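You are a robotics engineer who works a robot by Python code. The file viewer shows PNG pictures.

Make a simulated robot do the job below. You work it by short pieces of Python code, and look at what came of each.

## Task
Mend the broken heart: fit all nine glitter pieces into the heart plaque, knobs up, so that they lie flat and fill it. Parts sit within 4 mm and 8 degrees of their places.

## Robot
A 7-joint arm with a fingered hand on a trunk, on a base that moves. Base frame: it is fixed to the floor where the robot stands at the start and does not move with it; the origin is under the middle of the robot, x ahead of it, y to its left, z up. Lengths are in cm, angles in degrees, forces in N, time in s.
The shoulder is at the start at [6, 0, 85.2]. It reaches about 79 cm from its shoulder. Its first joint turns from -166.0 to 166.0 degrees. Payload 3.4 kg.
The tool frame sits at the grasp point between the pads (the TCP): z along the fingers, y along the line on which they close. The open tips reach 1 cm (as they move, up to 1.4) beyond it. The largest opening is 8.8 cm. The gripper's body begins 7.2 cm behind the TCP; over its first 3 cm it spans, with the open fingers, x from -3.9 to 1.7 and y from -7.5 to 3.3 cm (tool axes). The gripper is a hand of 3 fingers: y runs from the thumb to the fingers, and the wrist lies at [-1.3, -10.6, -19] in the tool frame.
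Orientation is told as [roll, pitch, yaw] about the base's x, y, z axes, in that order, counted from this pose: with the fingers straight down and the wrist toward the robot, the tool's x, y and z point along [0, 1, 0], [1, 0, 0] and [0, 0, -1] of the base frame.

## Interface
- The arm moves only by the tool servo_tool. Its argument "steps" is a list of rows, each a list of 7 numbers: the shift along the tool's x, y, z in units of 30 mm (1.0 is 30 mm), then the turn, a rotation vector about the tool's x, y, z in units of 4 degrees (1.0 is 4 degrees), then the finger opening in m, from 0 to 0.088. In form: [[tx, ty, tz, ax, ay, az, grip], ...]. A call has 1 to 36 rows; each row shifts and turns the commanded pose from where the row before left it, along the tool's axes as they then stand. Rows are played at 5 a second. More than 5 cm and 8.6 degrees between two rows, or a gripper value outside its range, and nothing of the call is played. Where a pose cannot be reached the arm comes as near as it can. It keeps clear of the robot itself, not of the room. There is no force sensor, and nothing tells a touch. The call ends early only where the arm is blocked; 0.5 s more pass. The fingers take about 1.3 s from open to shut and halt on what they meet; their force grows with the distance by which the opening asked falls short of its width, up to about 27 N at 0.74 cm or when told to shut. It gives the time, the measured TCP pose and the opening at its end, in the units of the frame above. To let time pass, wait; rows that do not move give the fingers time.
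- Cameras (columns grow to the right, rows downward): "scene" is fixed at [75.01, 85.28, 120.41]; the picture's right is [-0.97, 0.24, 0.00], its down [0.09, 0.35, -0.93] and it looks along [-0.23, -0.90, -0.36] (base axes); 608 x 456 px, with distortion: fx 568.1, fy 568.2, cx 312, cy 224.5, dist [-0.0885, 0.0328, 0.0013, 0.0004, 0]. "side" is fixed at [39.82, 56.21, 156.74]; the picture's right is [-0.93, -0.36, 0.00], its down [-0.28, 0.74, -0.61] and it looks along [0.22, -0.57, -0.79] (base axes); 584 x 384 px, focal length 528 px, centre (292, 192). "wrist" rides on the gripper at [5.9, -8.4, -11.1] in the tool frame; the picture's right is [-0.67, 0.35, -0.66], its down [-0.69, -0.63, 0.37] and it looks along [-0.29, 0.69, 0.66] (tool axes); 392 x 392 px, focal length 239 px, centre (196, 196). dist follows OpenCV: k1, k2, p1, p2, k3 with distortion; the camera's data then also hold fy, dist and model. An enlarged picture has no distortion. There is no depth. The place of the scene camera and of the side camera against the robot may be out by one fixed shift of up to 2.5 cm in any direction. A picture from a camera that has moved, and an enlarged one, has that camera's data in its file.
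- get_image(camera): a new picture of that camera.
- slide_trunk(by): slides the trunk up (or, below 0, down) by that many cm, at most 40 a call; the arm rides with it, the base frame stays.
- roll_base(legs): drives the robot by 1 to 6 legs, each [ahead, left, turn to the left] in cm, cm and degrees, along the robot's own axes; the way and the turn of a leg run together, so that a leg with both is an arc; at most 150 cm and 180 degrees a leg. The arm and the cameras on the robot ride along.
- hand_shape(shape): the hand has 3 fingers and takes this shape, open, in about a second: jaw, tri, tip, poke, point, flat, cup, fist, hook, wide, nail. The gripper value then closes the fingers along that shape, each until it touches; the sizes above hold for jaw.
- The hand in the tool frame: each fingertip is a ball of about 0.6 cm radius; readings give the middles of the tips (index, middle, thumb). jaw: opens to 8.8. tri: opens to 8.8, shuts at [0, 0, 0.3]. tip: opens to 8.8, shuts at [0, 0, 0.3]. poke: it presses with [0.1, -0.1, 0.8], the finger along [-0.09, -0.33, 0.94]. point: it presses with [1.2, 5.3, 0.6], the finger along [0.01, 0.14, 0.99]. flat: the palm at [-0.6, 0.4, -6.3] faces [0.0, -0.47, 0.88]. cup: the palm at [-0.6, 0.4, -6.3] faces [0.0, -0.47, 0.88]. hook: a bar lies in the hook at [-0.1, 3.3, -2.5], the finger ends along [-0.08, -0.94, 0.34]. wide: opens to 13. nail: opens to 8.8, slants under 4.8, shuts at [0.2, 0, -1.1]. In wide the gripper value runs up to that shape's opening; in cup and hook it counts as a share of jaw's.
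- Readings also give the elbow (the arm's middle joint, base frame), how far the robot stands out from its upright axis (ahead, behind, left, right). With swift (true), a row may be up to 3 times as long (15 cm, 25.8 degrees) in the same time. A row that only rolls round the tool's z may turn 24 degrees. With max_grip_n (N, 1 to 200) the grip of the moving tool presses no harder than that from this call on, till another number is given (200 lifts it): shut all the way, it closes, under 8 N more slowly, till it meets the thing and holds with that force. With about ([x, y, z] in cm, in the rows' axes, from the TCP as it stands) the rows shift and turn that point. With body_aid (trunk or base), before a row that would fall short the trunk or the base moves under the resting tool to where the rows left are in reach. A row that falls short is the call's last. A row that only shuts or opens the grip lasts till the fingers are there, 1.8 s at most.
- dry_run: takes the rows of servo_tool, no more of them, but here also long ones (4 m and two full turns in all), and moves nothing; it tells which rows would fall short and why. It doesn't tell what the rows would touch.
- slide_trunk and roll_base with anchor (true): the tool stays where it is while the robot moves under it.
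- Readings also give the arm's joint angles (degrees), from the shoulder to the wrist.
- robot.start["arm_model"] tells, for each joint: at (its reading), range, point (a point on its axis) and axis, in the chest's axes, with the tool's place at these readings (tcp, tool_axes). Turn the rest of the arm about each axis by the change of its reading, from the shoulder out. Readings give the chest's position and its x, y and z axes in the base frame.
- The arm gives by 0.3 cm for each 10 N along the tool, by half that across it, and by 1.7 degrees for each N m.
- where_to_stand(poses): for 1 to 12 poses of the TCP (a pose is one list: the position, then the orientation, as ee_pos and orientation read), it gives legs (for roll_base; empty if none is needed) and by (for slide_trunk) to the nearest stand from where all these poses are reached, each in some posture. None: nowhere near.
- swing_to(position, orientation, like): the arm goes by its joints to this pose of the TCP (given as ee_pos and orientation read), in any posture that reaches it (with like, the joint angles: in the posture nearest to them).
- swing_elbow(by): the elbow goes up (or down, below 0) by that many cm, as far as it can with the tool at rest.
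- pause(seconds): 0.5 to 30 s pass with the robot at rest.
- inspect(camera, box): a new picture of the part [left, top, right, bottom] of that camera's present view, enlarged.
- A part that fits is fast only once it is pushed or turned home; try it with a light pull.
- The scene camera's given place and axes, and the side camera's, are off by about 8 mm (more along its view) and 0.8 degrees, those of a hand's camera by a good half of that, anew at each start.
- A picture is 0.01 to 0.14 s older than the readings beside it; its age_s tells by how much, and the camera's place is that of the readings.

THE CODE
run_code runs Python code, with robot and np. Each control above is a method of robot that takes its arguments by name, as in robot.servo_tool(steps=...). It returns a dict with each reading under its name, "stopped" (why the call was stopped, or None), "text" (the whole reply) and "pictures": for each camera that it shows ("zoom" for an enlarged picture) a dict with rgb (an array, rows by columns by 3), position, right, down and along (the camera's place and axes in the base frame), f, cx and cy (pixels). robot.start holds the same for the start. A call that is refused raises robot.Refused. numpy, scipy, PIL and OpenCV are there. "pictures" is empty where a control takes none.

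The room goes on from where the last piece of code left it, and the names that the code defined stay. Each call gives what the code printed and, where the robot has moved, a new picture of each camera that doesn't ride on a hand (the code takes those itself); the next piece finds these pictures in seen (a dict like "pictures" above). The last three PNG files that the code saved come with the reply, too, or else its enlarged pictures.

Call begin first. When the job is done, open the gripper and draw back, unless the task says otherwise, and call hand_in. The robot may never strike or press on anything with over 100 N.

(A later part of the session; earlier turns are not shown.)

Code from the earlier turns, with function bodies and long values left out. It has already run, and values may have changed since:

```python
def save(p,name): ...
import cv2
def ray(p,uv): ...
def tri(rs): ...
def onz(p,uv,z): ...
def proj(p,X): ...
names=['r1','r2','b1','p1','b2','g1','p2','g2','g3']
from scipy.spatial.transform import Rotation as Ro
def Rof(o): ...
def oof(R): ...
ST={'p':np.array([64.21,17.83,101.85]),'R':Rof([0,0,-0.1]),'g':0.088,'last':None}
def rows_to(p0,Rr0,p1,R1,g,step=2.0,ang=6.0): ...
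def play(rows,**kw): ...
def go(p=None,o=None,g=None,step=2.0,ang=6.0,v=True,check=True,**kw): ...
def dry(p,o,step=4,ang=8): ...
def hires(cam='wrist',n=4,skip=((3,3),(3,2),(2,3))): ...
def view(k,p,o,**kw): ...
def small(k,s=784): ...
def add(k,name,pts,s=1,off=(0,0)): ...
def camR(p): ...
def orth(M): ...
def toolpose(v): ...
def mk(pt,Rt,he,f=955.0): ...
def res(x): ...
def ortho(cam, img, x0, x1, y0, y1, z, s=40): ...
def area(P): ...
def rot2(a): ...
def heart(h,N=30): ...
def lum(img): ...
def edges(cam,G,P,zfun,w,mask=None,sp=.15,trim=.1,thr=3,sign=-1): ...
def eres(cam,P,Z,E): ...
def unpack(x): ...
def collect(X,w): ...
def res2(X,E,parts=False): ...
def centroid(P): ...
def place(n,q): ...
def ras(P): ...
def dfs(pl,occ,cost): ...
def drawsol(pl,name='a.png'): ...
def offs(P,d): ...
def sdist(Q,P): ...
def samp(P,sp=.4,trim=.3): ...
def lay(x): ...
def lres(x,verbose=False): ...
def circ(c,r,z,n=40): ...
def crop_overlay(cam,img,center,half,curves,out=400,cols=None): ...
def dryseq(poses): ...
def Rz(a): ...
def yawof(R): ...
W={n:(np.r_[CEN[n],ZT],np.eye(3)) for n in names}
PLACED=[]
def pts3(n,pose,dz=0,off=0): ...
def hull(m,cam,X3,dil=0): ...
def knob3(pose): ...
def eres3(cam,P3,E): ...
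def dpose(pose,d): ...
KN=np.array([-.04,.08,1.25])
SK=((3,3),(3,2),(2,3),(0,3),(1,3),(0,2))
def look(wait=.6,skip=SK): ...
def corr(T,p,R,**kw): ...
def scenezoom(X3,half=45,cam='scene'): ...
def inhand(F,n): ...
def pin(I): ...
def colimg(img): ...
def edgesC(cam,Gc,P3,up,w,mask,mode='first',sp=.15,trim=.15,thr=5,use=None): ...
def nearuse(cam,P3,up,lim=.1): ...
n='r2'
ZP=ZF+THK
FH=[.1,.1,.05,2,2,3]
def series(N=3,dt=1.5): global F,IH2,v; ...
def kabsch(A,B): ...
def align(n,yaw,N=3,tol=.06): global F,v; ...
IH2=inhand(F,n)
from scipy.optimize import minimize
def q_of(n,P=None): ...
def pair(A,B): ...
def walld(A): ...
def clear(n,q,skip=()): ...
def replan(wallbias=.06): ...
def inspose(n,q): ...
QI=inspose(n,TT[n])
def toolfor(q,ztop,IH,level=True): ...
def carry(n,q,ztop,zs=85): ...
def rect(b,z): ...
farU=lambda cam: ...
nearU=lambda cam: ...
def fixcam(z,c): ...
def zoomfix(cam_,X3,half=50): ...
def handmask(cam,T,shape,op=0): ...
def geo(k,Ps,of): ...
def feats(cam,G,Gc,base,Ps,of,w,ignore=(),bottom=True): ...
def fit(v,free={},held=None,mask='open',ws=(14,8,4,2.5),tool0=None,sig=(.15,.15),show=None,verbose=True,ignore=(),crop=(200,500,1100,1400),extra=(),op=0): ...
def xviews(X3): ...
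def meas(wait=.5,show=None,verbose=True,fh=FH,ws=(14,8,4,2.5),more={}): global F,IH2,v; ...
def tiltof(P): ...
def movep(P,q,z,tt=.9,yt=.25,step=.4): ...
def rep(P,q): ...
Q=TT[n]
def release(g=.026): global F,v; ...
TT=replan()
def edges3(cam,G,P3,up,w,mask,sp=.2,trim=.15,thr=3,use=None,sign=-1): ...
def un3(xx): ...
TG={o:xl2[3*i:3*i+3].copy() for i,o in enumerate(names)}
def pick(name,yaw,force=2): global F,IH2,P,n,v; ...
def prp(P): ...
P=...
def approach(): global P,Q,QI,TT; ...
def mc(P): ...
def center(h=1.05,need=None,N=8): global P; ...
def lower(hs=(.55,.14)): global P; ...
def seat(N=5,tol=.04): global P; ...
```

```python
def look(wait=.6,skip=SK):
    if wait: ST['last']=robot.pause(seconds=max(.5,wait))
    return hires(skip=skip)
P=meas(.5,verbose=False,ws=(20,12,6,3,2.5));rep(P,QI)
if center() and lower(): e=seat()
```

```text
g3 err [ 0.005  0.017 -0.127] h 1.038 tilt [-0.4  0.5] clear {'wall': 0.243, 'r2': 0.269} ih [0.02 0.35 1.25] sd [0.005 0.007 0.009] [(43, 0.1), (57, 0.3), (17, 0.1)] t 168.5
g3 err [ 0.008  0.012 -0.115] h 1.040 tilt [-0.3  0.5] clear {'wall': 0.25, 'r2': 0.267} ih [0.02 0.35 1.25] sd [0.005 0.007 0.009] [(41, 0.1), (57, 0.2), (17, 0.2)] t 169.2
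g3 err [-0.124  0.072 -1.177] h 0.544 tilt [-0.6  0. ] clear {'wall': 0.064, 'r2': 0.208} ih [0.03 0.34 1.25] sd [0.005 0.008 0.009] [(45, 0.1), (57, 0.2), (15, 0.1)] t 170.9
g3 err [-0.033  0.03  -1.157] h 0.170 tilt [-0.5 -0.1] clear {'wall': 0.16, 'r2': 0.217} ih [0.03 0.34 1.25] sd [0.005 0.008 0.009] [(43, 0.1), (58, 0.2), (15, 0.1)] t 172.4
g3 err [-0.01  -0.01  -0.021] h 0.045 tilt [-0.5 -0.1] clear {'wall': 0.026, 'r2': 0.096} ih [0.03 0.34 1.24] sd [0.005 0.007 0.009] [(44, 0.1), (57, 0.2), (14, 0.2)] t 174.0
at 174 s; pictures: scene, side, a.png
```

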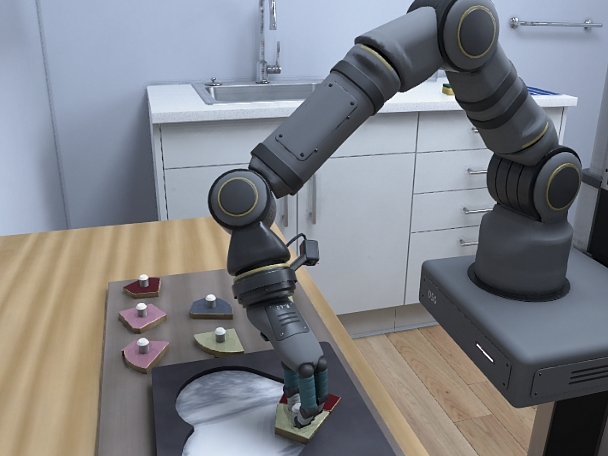

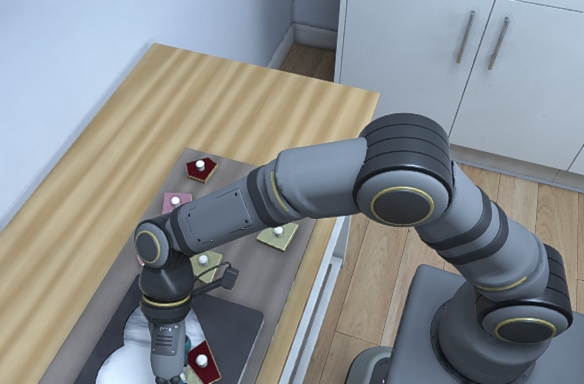

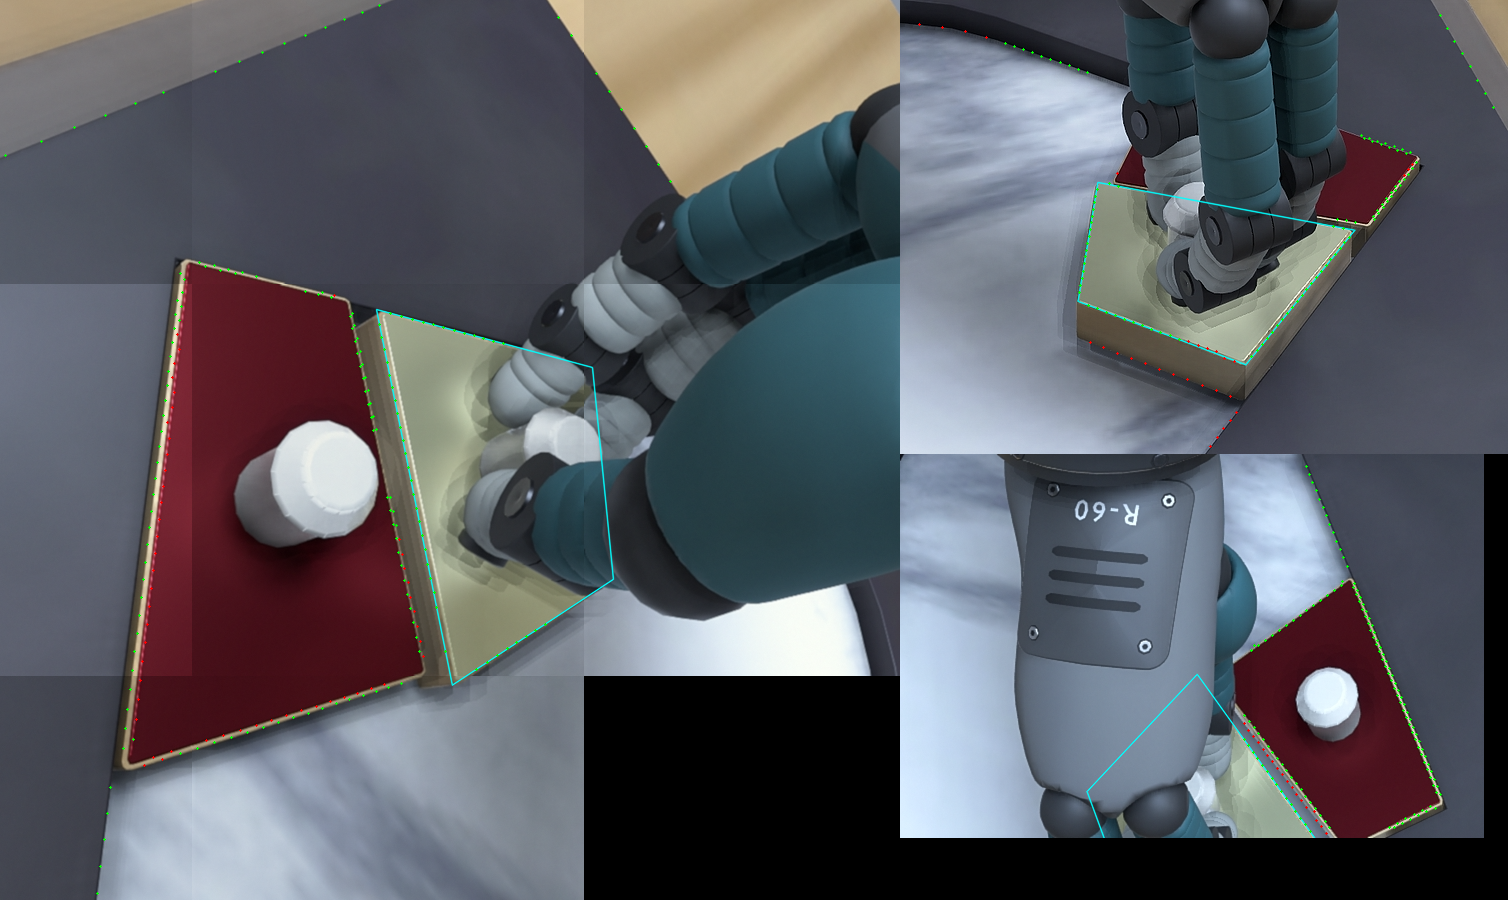

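```python
release(.025)
def liftoff():
    go(ST['p']+[0,0,2.4],step=.6,v=False);go([*ST['p'][:2],85],step=1.5,v=False)
liftoff()
save(zoomfix('scene',W['g3'][0],70),'b.png')
pick('b1',-95)
```

```text
open 2.4 [[0.82, 1.69, 0.29], [-0.84, 1.84, 0.28], [0.04, -2.0, 0.33]]
g3 err [-0.018 -0.033  1.791] h 0.003 tilt [-0.  -0.3] clear {'wall': -0.025, 'r2': -0.005} ih [0.03 0.34 1.24] sd [0.006 0.006 0.007] [(30, 0.1), (42, 0.2), (15, 0.1)] t 175.8
hover [-0.059  0.133  0.029] [ 0.033 -0.038 -0.    -0.     0.004 -0.024] (64, 0.2)
 knob in tool [-0.082 -0.026  1.345] [ -0.34  -0.23 -95.  ] (47, 0.3)
 knob in tool [0.022 0.085 1.272] [  0.29   0.1  -94.97] (39, 0.3)
 knob in tool [-0.311  0.03   1.493] [  0.17  -0.05 -94.94] (21, 0.4)
Traceback (most recent call last):
  File "code43", line 6, in <module>
    pick('b1',-95)
    ~~~~^^^^^^^^^^
  File "code38", line 11, in pick
    e=F['T'][1].T@(W[n][0]-F['T'][0]);assert np.abs(e-KN).max()<.2
                                             ^^^^^^^^^^^^^^^^^^^^^
AssertionError
at 192 s; pictures: scene, side, a.png, b.png
```

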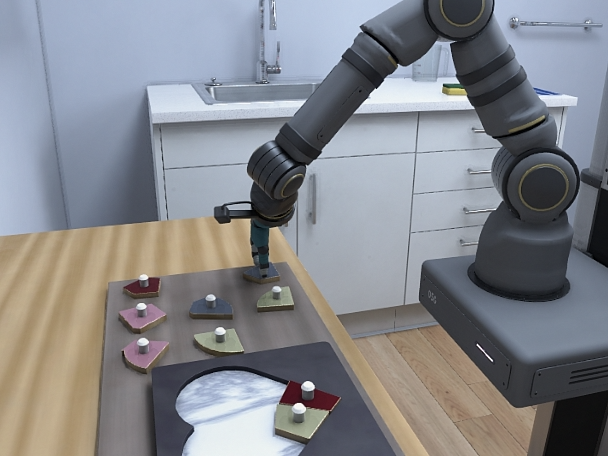

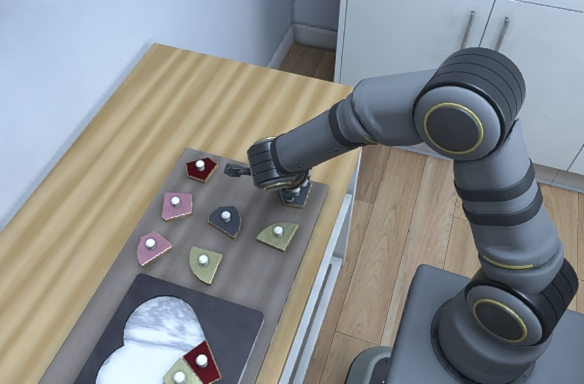

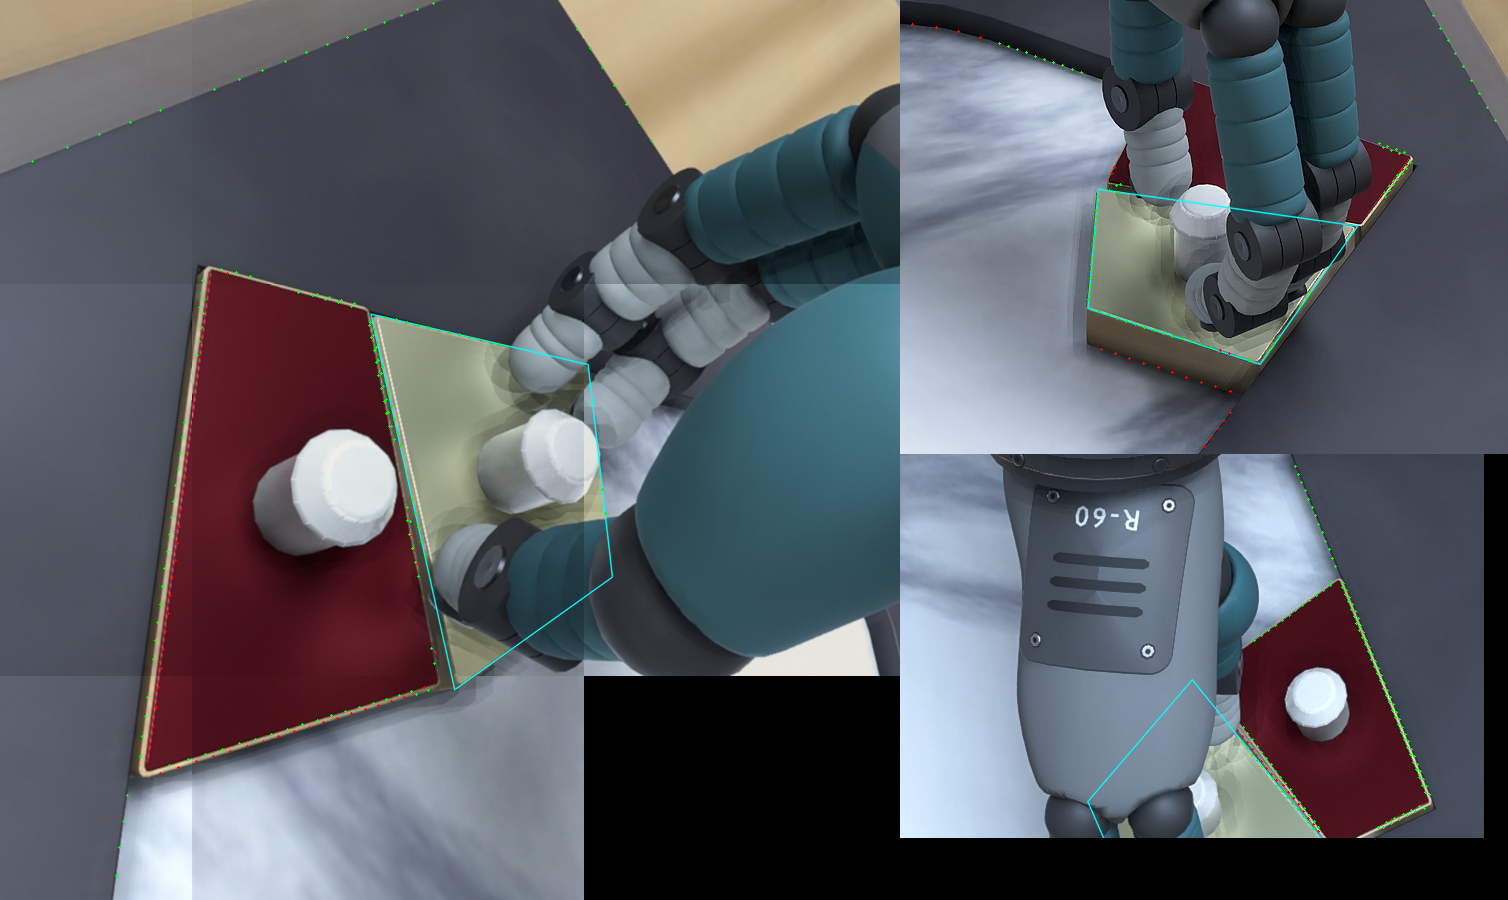

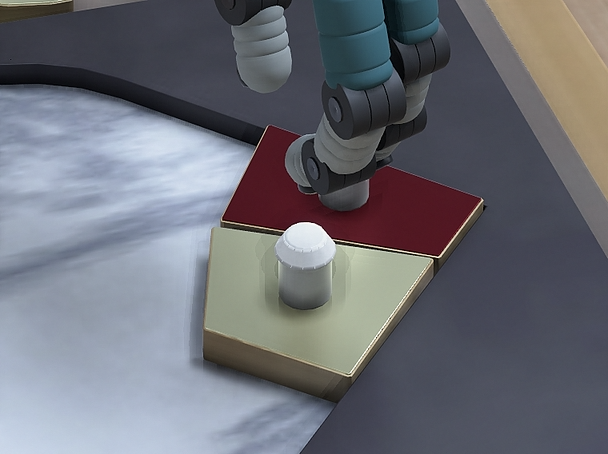

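```python
def tguess(v,d): return dpose(toolpose(v),d)
DL=np.r_[-0.06,0.13,0.03,0,0,0]
v=look();F=fit(v,tool0=tguess(v,DL),sig=(.08,.12),show='a.png',ws=(20,12,6,3,2.5),extra=xviews(W[n][0]),op=1);print(F['T'][1].T@(W[n][0]-F['T'][0]))
```

```text
tool [59.585  0.22  79.217] [  0.28   0.04 -94.94] d [ 0.02  0.09 -0.14] sd [0.005 0.005 0.008] [0.4 0.5 0.6 1.5]
     b1:38/0.3 b1c:41/0.1 b1b:11/0.1 g1:15/0.3
     b1:64/1.1 b1c:70/0.5 b1b:18/1.2 b2:34/0.2 b2c:40/0.2 g1:69/0.3 g1b:16/0.2
     b1:37/0.5 b1c:36/0.2 b1b:10/0.8 g1:11/0.8
[-0.055  0.098  1.255]
at 192 s; pictures: scene, side, a.png
```

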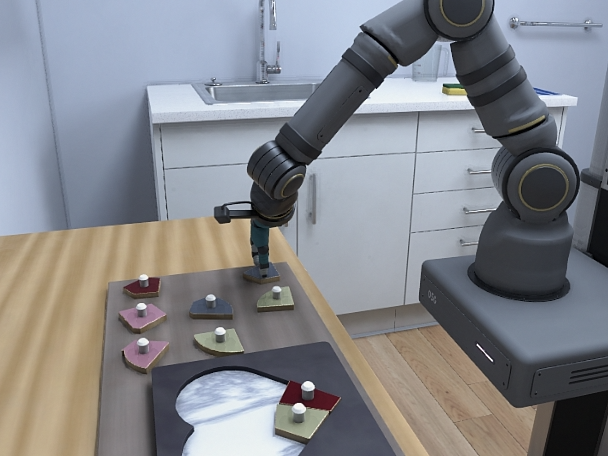

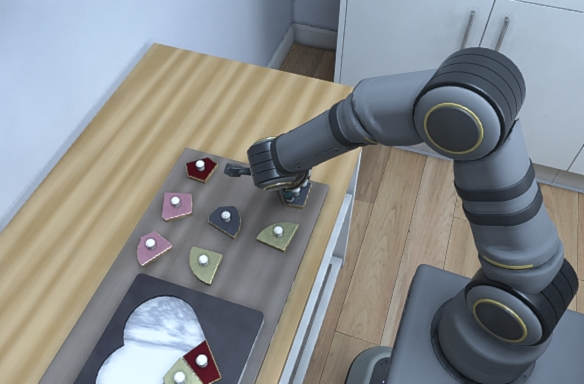

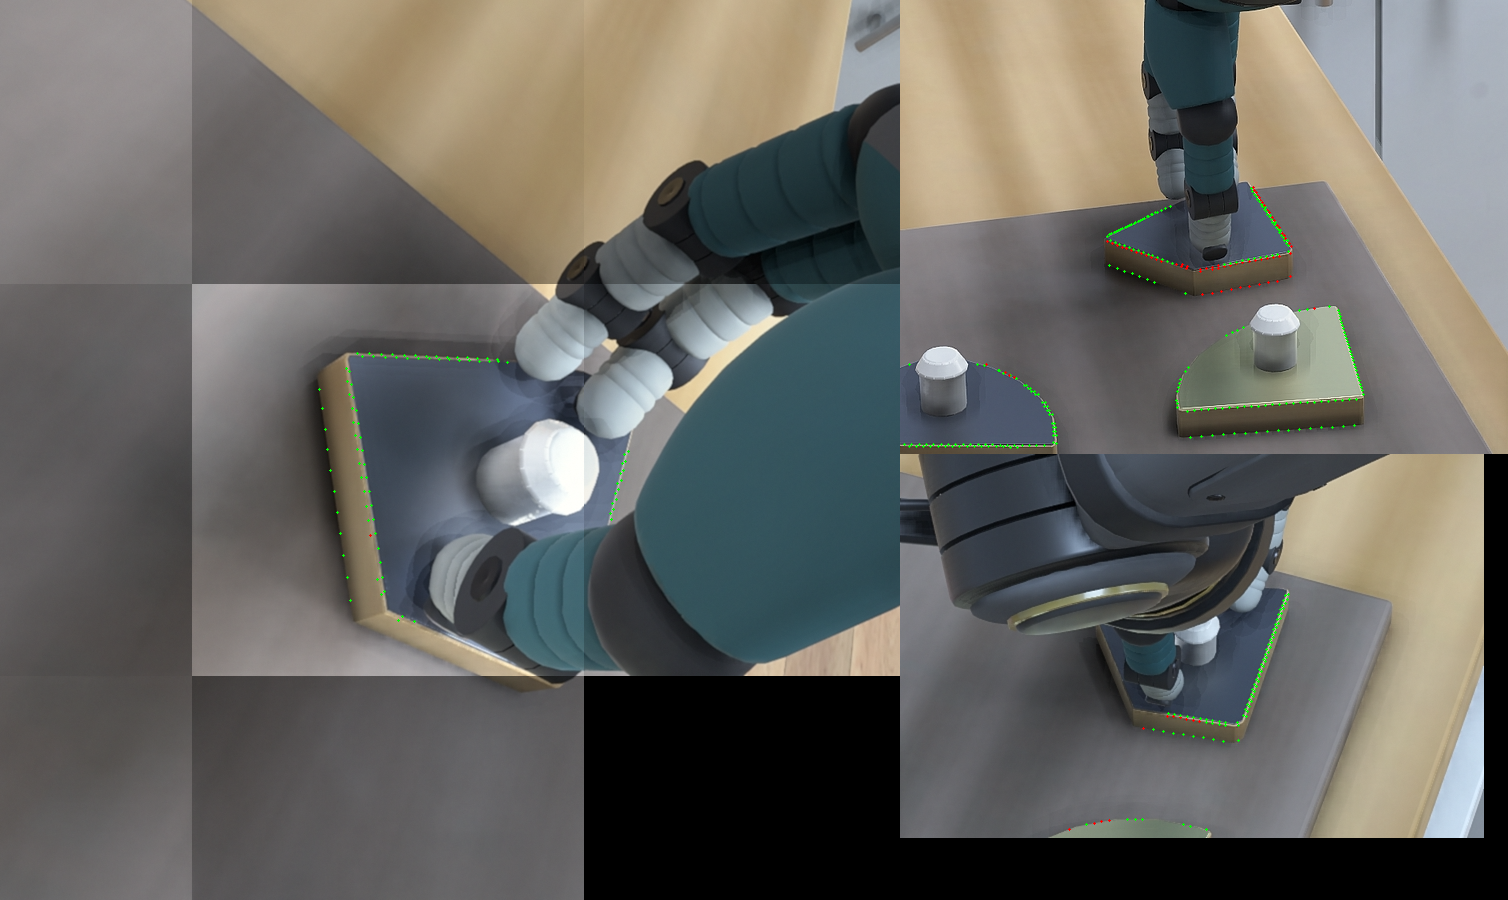

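```python
LT={'T':F['T'],'cmd':(ST['p'].copy(),ST['R'].copy()),'rd':toolpose(v)}
def score(F):
    s=0
    for Q_ in F['QQ']:
        for k,(a,b) in Q_.items(): s+=a*(b<.9)
    return s
def track(v,**kw):
    rd=toolpose(v);near=np.linalg.norm(ST['p']-LT['cmd'][0])<4 and np.degrees(Ro.from_matrix(ST['R']@LT['cmd'][1].T).magnitude())<8
    if near:
        a=(LT['T'][0]+ST['p']-LT['cmd'][0],ST['R']@LT['cmd'][1].T@LT['T'][1]);b=(LT['T'][0]+rd[0]-LT['rd'][0],rd[1])
        T0=((a[0]+b[0])/2,orth(a[1]+2*b[1]))
    else: T0=rd
    F=fit(v,tool0=T0,sig=(.09,.14) if near else (.15,.15),**kw)
    LT.update(T=F['T'],cmd=(ST['p'].copy(),ST['R'].copy()),rd=rd);return F
def meas(wait=.5,show=None,verbose=True,fh=FH,ws=(18,10,5,3,2.5),more={}):
    global v,F,IH2
    v=look(wait);T=toolpose(v)
    F=track(v,free={n:fh,**more},held=(n,IH2),mask='shut',verbose=verbose,ws=ws,show=show,extra=xviews(T[0]+T[1]@IH2[0]));IH2=inhand(F,n);return F['P'][n]
def align(n,yaw,N=3,tol=.07):
    global F,v
    Rd=Rof([0,0,yaw])
    for it in range(N):
        corr(F['T'],W[n][0]-Rd@KN,Rd if it==0 else F['T'][1],step=.7,v=False)
        v=look();F=track(v,verbose=False,ws=(18,10,5,3,2.5));e=F['T'][1].T@(W[n][0]-F['T'][0]);print(' knob in tool',e,oof(F['T'][1]).round(2),F['Q'].get(n))
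        if np.abs(e-KN).max()<tol: break
def grab(force=2):
    global IH2,P
    e=F['T'][1].T@(W[n][0]-F['T'][0]);assert np.abs(e-KN).max()<.2
    IH2=inhand(F,n)
    r=go(g=0.0,max_grip_n=force,v=False);print('shut',r['opening'],r['fingertips'])
    P=meas(.5,verbose=False,fh=[.15,.15,.03,1.5,1.5,4],ws=(24,14,7,3,2.5));prp(P)
    go(ST['p']+[0,0,1.0],step=.3,v=False)
    P=meas(1.0,verbose=False,show='a.png',ws=(24,14,7,3,2.5));prp(P)
def pick(name,yaw,force=2):
    global n,v,F,IH2,P
    n=name;Rd=Rof([0,0,yaw]);p=W[n][0]-Rd@KN
    if ST['p'][2]<83.9: go([*ST['p'][:2],85],step=1,v=False)
    zs=max(85,ST['p'][2]);y0=oof(ST['R'])[2]
    if abs(y0-yaw)>90: go([*(ST['p'][:2]+p[:2])/2,zs],[0,0,(y0+yaw)/2],g=.03,v=False)
    go([*p[:2],zs],[0,0,yaw],g=.03,v=False);go([*p[:2],81.8],step=1.2,v=False)
    v=look();F=track(v,free={n:[.02,.02,.003,.05,.05,.5]},ws=(20,12,6,3),verbose=False);W[n]=F['P'][n];print('hover',F['x'][:3],F['x'][6:12],F['Q'].get(n))
    assert F['Q'].get(n,(0,9))[0]>20 and F['Q'][n][1]<1
    align(n,yaw);grab(force)
grab()
```

```text
shut 0.49 [[0.85, 0.88, 0.29], [-0.72, 1.06, 0.37], [-0.05, -0.88, 0.34]]
  b1 [59.538 -0.095 77.965] yaw -0.65 tilt [-0.7  0.3] ih [-0.07  0.33  1.23] [(43, 0.4), (55, 0.5), (43, 0.3)] [[0.85, 0.88, 0.29], [-0.72, 1.06, 0.37], [-0.05, -0.88, 0.34]]
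  b1 [59.423 -0.095 78.895] yaw -1.25 tilt [-1.5 -1. ] ih [-0.05  0.3   1.2 ] [(28, 0.4), (38, 0.5), (41, 0.2)] [[0.85, 0.88, 0.29], [-0.72, 1.06, 0.37], [-0.05, -0.88, 0.34]]
at 196 s; pictures: scene, side, a.png
```

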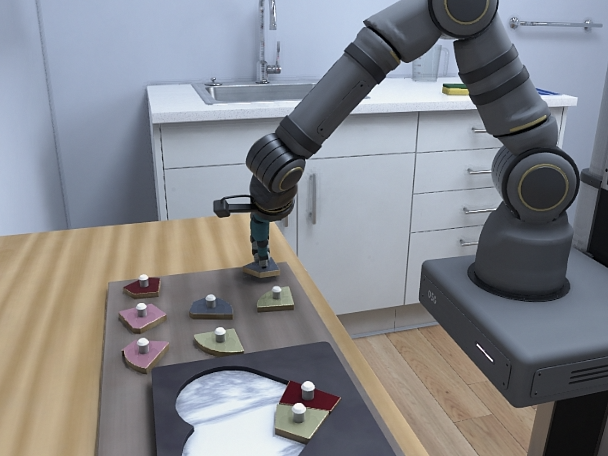

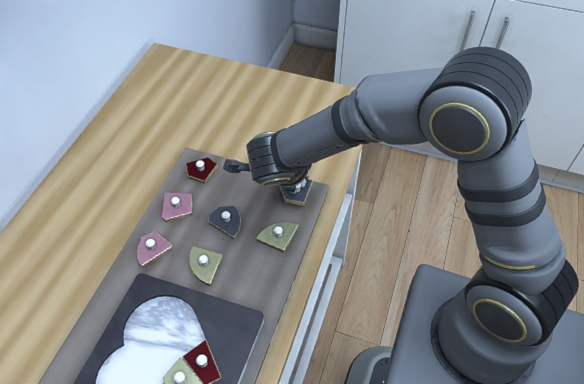

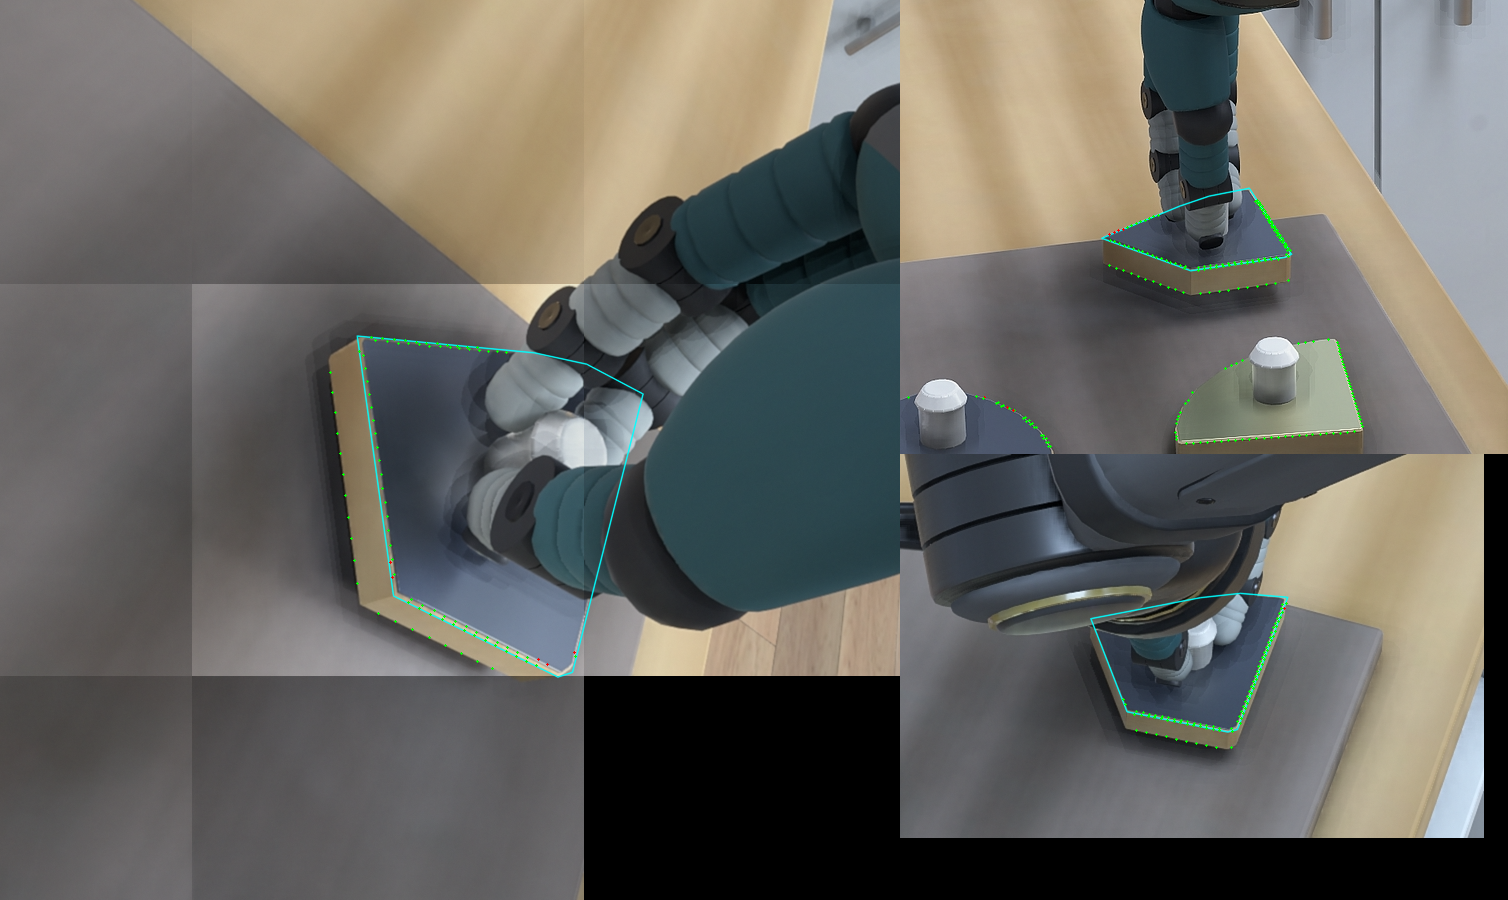

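```python
print('g3',q_of('g3')-TG['g3'],'nominal b1 clearance',clear('b1',TG['b1']),'r1',clear('r1',TG['r1']))
approach();print({k:(TT[k]-TG[k]).round(2) for k in TT})
```

```text
g3 [-0.078 -0.059  1.81 ] nominal b1 clearance {'wall': 0.011, 'g3': 0.161} r1 {'wall': 2.737, 'r2': 0.286, 'g3': 0.097}
target [  65.945   41.559 -169.879] {'wall': 0.013, 'g3': 0.103} insert [ 0.233 -0.076 -0.499] {'wall': 0.185, 'g3': 0.184}
cmd [66.13  41.151 82.111] [-1.685 -1.157 95.838] got [65.98, 41.19, 81.97] [-1.6, -1.2, 95.7] open 0.51 q [14.9, 45.5, 43.0, 87.6, 11.0, 47.3, -87.4] t 208.6
 tool [66.269 40.836 82.034] [-1.62 -1.06 95.79] d [ 0.04 -0.13  0.07] sd [0.005 0.005 0.01 ] [-0.9  0.7  0.4 -0.4]
     r2:18/1.8 r2c:43/0.6 b1:35/0.1 b1c:47/0.2 b1b:19/0.2 g3:77/0.2 Hf:4/0.9 Pt:19/0.1
     r2:21/0.2 r2c:21/0.7 b1:19/0.0 b1c:44/1.5 b1b:9/0.1 g3:35/0.5 Hf:8/1.4 Hr:6/0.4
     r2:15/1.8 r2c:20/0.9 b1:8/0.0 b1c:9/0.1 g3:27/0.1 Hf:7/0.5 Pt:8/0.1
   b1 [66.316 41.187 80.787] yaw -170.58 tilt [0.46 1.14] d [-0.    0.02 -0.05 -1.04  0.41 -0.15 -0.  ] sd [0.005 0.006 0.011]
b1 err [ 0.138 -0.296 -0.203] h 1.371 tilt [0.5 1.1] clear {'wall': 0.513, 'g3': 0.047} ih [-0.05  0.32  1.25] sd [0.005 0.006 0.011] [(35, 0.1), (19, 0.0), (8, 0.0)] t 209.1
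{'r1': array([-0.02, -0.02,  0.3 ]), 'b1': array([-0.06, -0.03,  0.11]), 'p1': array([-0.04, -0.01,  0.19]), 'b2': array([ 0.  , -0.01, -0.1 ]), 'g1': array([-0.05,  0.  ,  0.23]), 'p2': array([-0.01,  0.  ,  0.11]), 'g2': array([-0.02,  0.01, -0.07])}
at 209 s; pictures: scene, side, a.png
```

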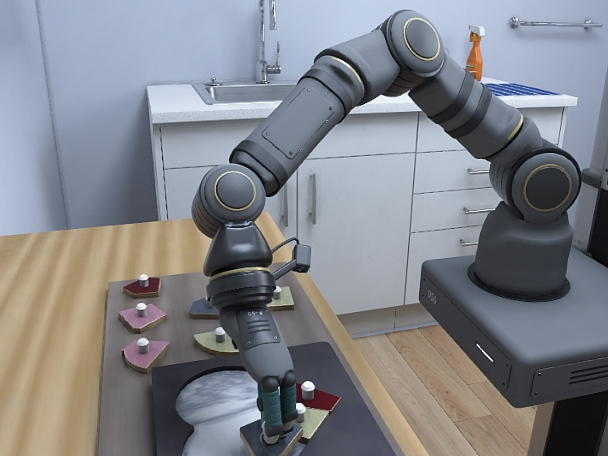

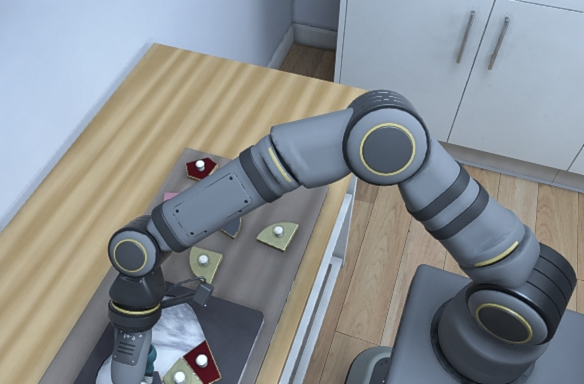

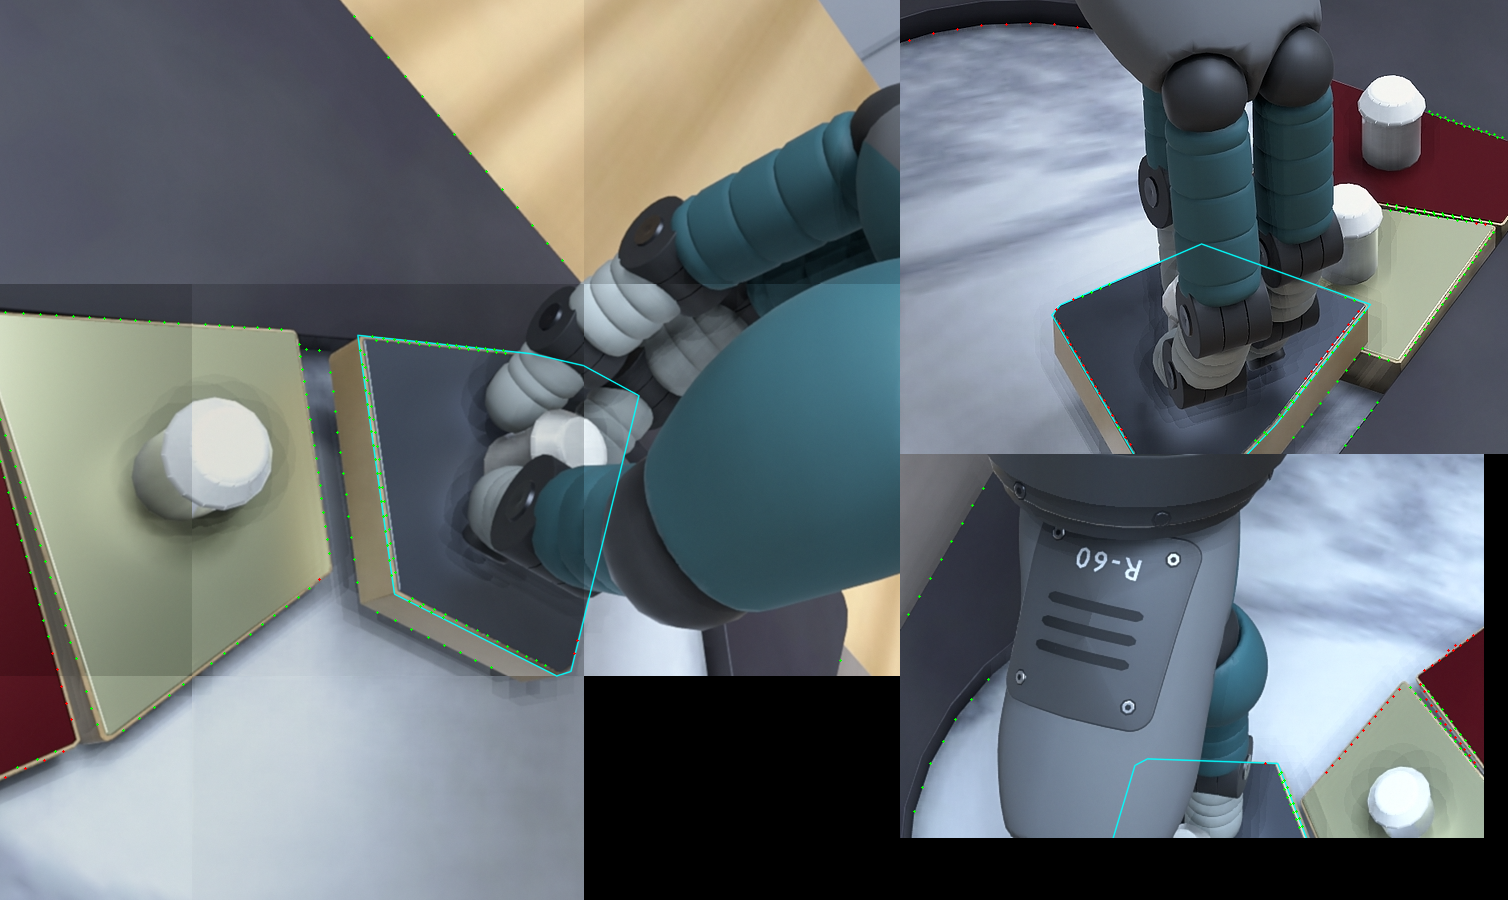

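```python
NBS=[.03,.03,.002,.02,.02,.5]
def updW(F,lst=None):
    for o in (PLACED if lst is None else lst):
        if o==n and ST['g']==0: continue
        Pn=F['P'][o];q0=q_of(o);W[o]=(np.r_[Pn[0][:2],ZP],Rz(yawof(Pn[1])));d=q_of(o)-q0
        if np.abs(d*[1,1,.05]).max()>.015: print('   ',o,'moved',d.round(3))
def inspose(n,q,pen=.45):
    def f(x):
        A=place(n,q+x*[1,1,20]);d=[walld(A)+.02]+[pair(A,place(o,q_of(o))) for o in PLACED if o!=n]
        return np.log(np.exp(-np.concatenate(d)/.02).sum())*.02+pen*(x**2).sum()+3*x[2]**2
    return q+minimize(f,np.zeros(3),method='BFGS').x*[1,1,20]
P=meas(0,verbose=False,more={o:NBS for o in PLACED});updW(F)
QI=inspose(n,Q);print(QI-Q,clear(n,QI))
if center() and lower(): e=seat()
```

```text
r2 moved [-0.014  0.002 -0.412]
[ 0.496 -0.124 -0.604] {'wall': 0.3, 'g3': 0.32}
b1 err [ 0.06  -0.026 -0.113] h 1.067 tilt [0.1 0.1] clear {'wall': 0.344, 'g3': 0.337} ih [-0.05  0.33  1.28] sd [0.005 0.006 0.011] [(35, 0.1), (17, 0.1), (6, 0.2)] t 210.3
b1 err [-0.066  0.021 -0.132] h 0.630 tilt [0.1 0.1] clear {'wall': 0.269, 'g3': 0.29} ih [-0.05  0.33  1.28] sd [0.005 0.006 0.011] [(35, 0.1), (14, 0.1), (6, 0.1)] t 212.1
b1 err [-0.091 -0.059 -0.342] h 0.268 tilt [0.2 0.5] clear {'wall': 0.349, 'g3': 0.209} ih [-0.08  0.33  1.25] sd [0.006 0.006 0.011] [(25, 0.2), (15, 1.3), (5, 0.4)] t 213.5
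b1 err [ 0.095 -0.038  0.084] h 0.018 tilt [0.5 0.3] clear {'wall': 0.078, 'g3': 0.14} ih [-0.07  0.34  1.25] sd [0.006 0.006 0.011] [(31, 0.3), (15, 1.6), (4, 0.5)] t 215.0
b1 err [0.025 0.017 0.122] h 0.016 tilt [0.5 0.2] clear {'wall': 0.0, 'g3': 0.138} ih [-0.09  0.33  1.24] sd [0.007 0.007 0.011] [(33, 0.5), (13, 1.6), (3, 0.5)] t 216.1
at 216 s; pictures: scene, side, a.png
```

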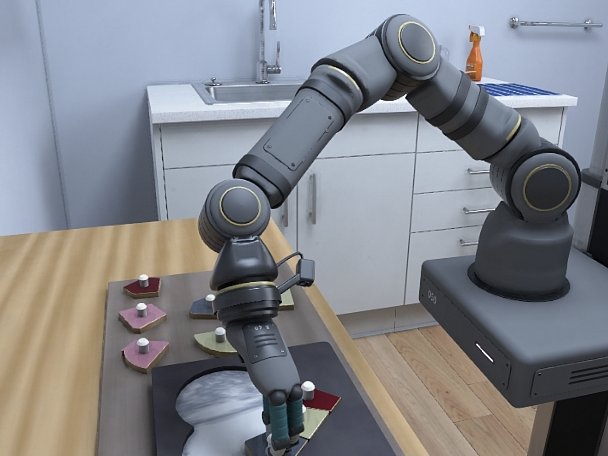

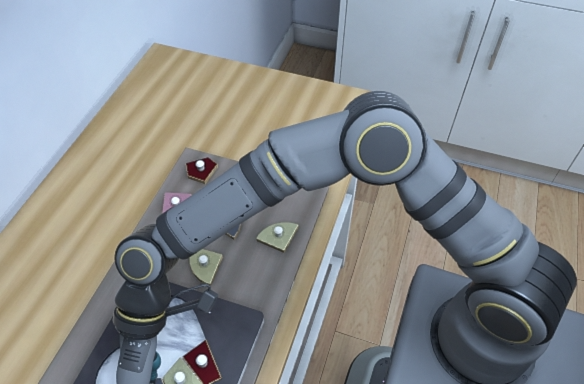

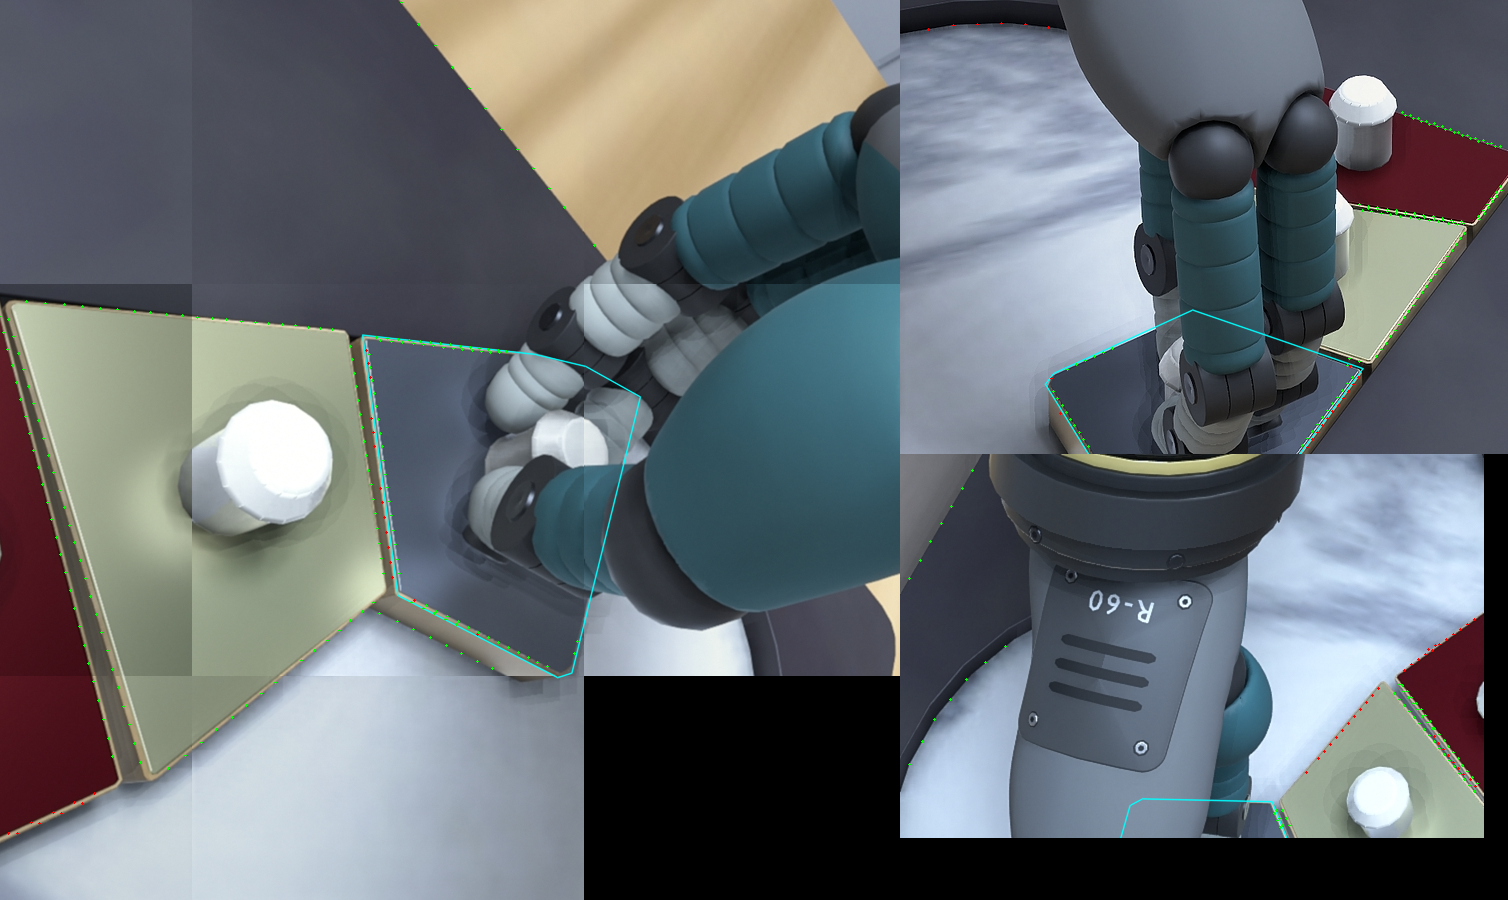

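```python
def release(g=.025,press=.05):
    global v,F
    W[n]=(np.r_[P[0][:2],ZP],Rz(yawof(P[1])))
    if press: go(ST['p']-[0,0,press+max(0,P[0][2]-ZP)],v=False)
    r=go(g=g,v=False);print('open',r['opening'],r['fingertips'])
    v=look(.5);F=track(v,free={n:[.1,.1,.05,1,1,3]},mask='open',extra=xviews(W[n][0]),op=.7,verbose=False,show='a.png',ws=(18,10,5,3,2.5));Pn=F['P'][n];rep(Pn,Q)
    W[n]=(np.r_[Pn[0][:2],ZP],Rz(yawof(Pn[1])))
    if n not in PLACED: PLACED.append(n)
def survey(p=(67,30,90.5),o=(0,25,0),zfree=False):
    global v,F
    go([*ST['p'][:2],max(ST['p'][2],87)],v=False)
    if abs(oof(ST['R'])[2]-o[2])>60: go([(ST['p'][0]+p[0])/2,(ST['p'][1]+p[1])/2,89],[0,0,(oof(ST['R'])[2]+o[2])/2],v=False)
    go(p,o,g=.03,v=False);v=look(.7,skip=((3,3),(3,2),(2,3),(0,3),(1,3)))
    sgm=[.06,.06,.1,1,1,1] if zfree else [.06,.06,.002,.02,.02,1]
    F=track(v,free={k:sgm for k in PLACED},verbose=False,ws=(14,7,4,2.5),extra=[zoomfix('scene',[66,34,79],110)],op=1)
    print(' '.join(f'{k}:{a}/{b}' for k,(a,b) in F['Q'].items()))
    if not zfree: updW(F,PLACED)
    for k in PLACED:
        d=q_of(k,F['P'][k])-TG[k];d[2]=(d[2]+180)%360-180;print(k,d.round(2),'h %.2f'%(F['P'][k][0][2]-ZP),tiltof(F['P'][k]).round(1),clear(k,q_of(k)))
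    im=ortho(F['cam'],v['rgb'],56,77,25,47,ZP,50).copy();f=lambda P_:np.round((np.stack([47-P_[:,1],77-P_[:,0]],1)*50-.5)*16).astype(np.int32)
    for k in names:
        if k not in PLACED: cv2.polylines(im,[f(place(k,TT.get(k,TG[k])))],True,(255,0,0),1,cv2.LINE_AA,4)
    save(im,'s.png')
release();liftoff();survey()
```

```text
open 2.71 [[0.74, 1.81, 0.27], [-0.71, 1.88, 0.33], [0.0, -2.31, 0.3]]
b1 err [0.015 0.008 0.32 ] h 0.029 tilt [0.9 0. ] clear {'wall': -0.003, 'g3': 0.13} ih [-0.09  0.33  1.24] sd [0.007 0.009 0.011] [(19, 0.1), None, (3, 0.4)] t 218.5
r2:86/0.2 r2c:83/0.1 b1:84/0.1 b1c:82/0.2 g3:75/0.3 Hf:65/0.2 Pt:81/0.1
    g3 moved [0.019 0.019 0.383]
    b1 moved [-0.016  0.03  -0.033]
r2 [-0.08 -0.03 -0.03] h -0.00 [-0.  0.] {'wall': -0.015, 'g3': 0.009}
g3 [-0.05 -0.04  1.91] h -0.00 [0. 0.] {'wall': -0.022, 'r2': 0.009, 'b1': 0.104}
b1 [-0.06  0.01  0.4 ] h 0.00 [0. 0.] {'wall': -0.036, 'g3': 0.104}
at 227 s; pictures: scene, side, a.png, s.png
```

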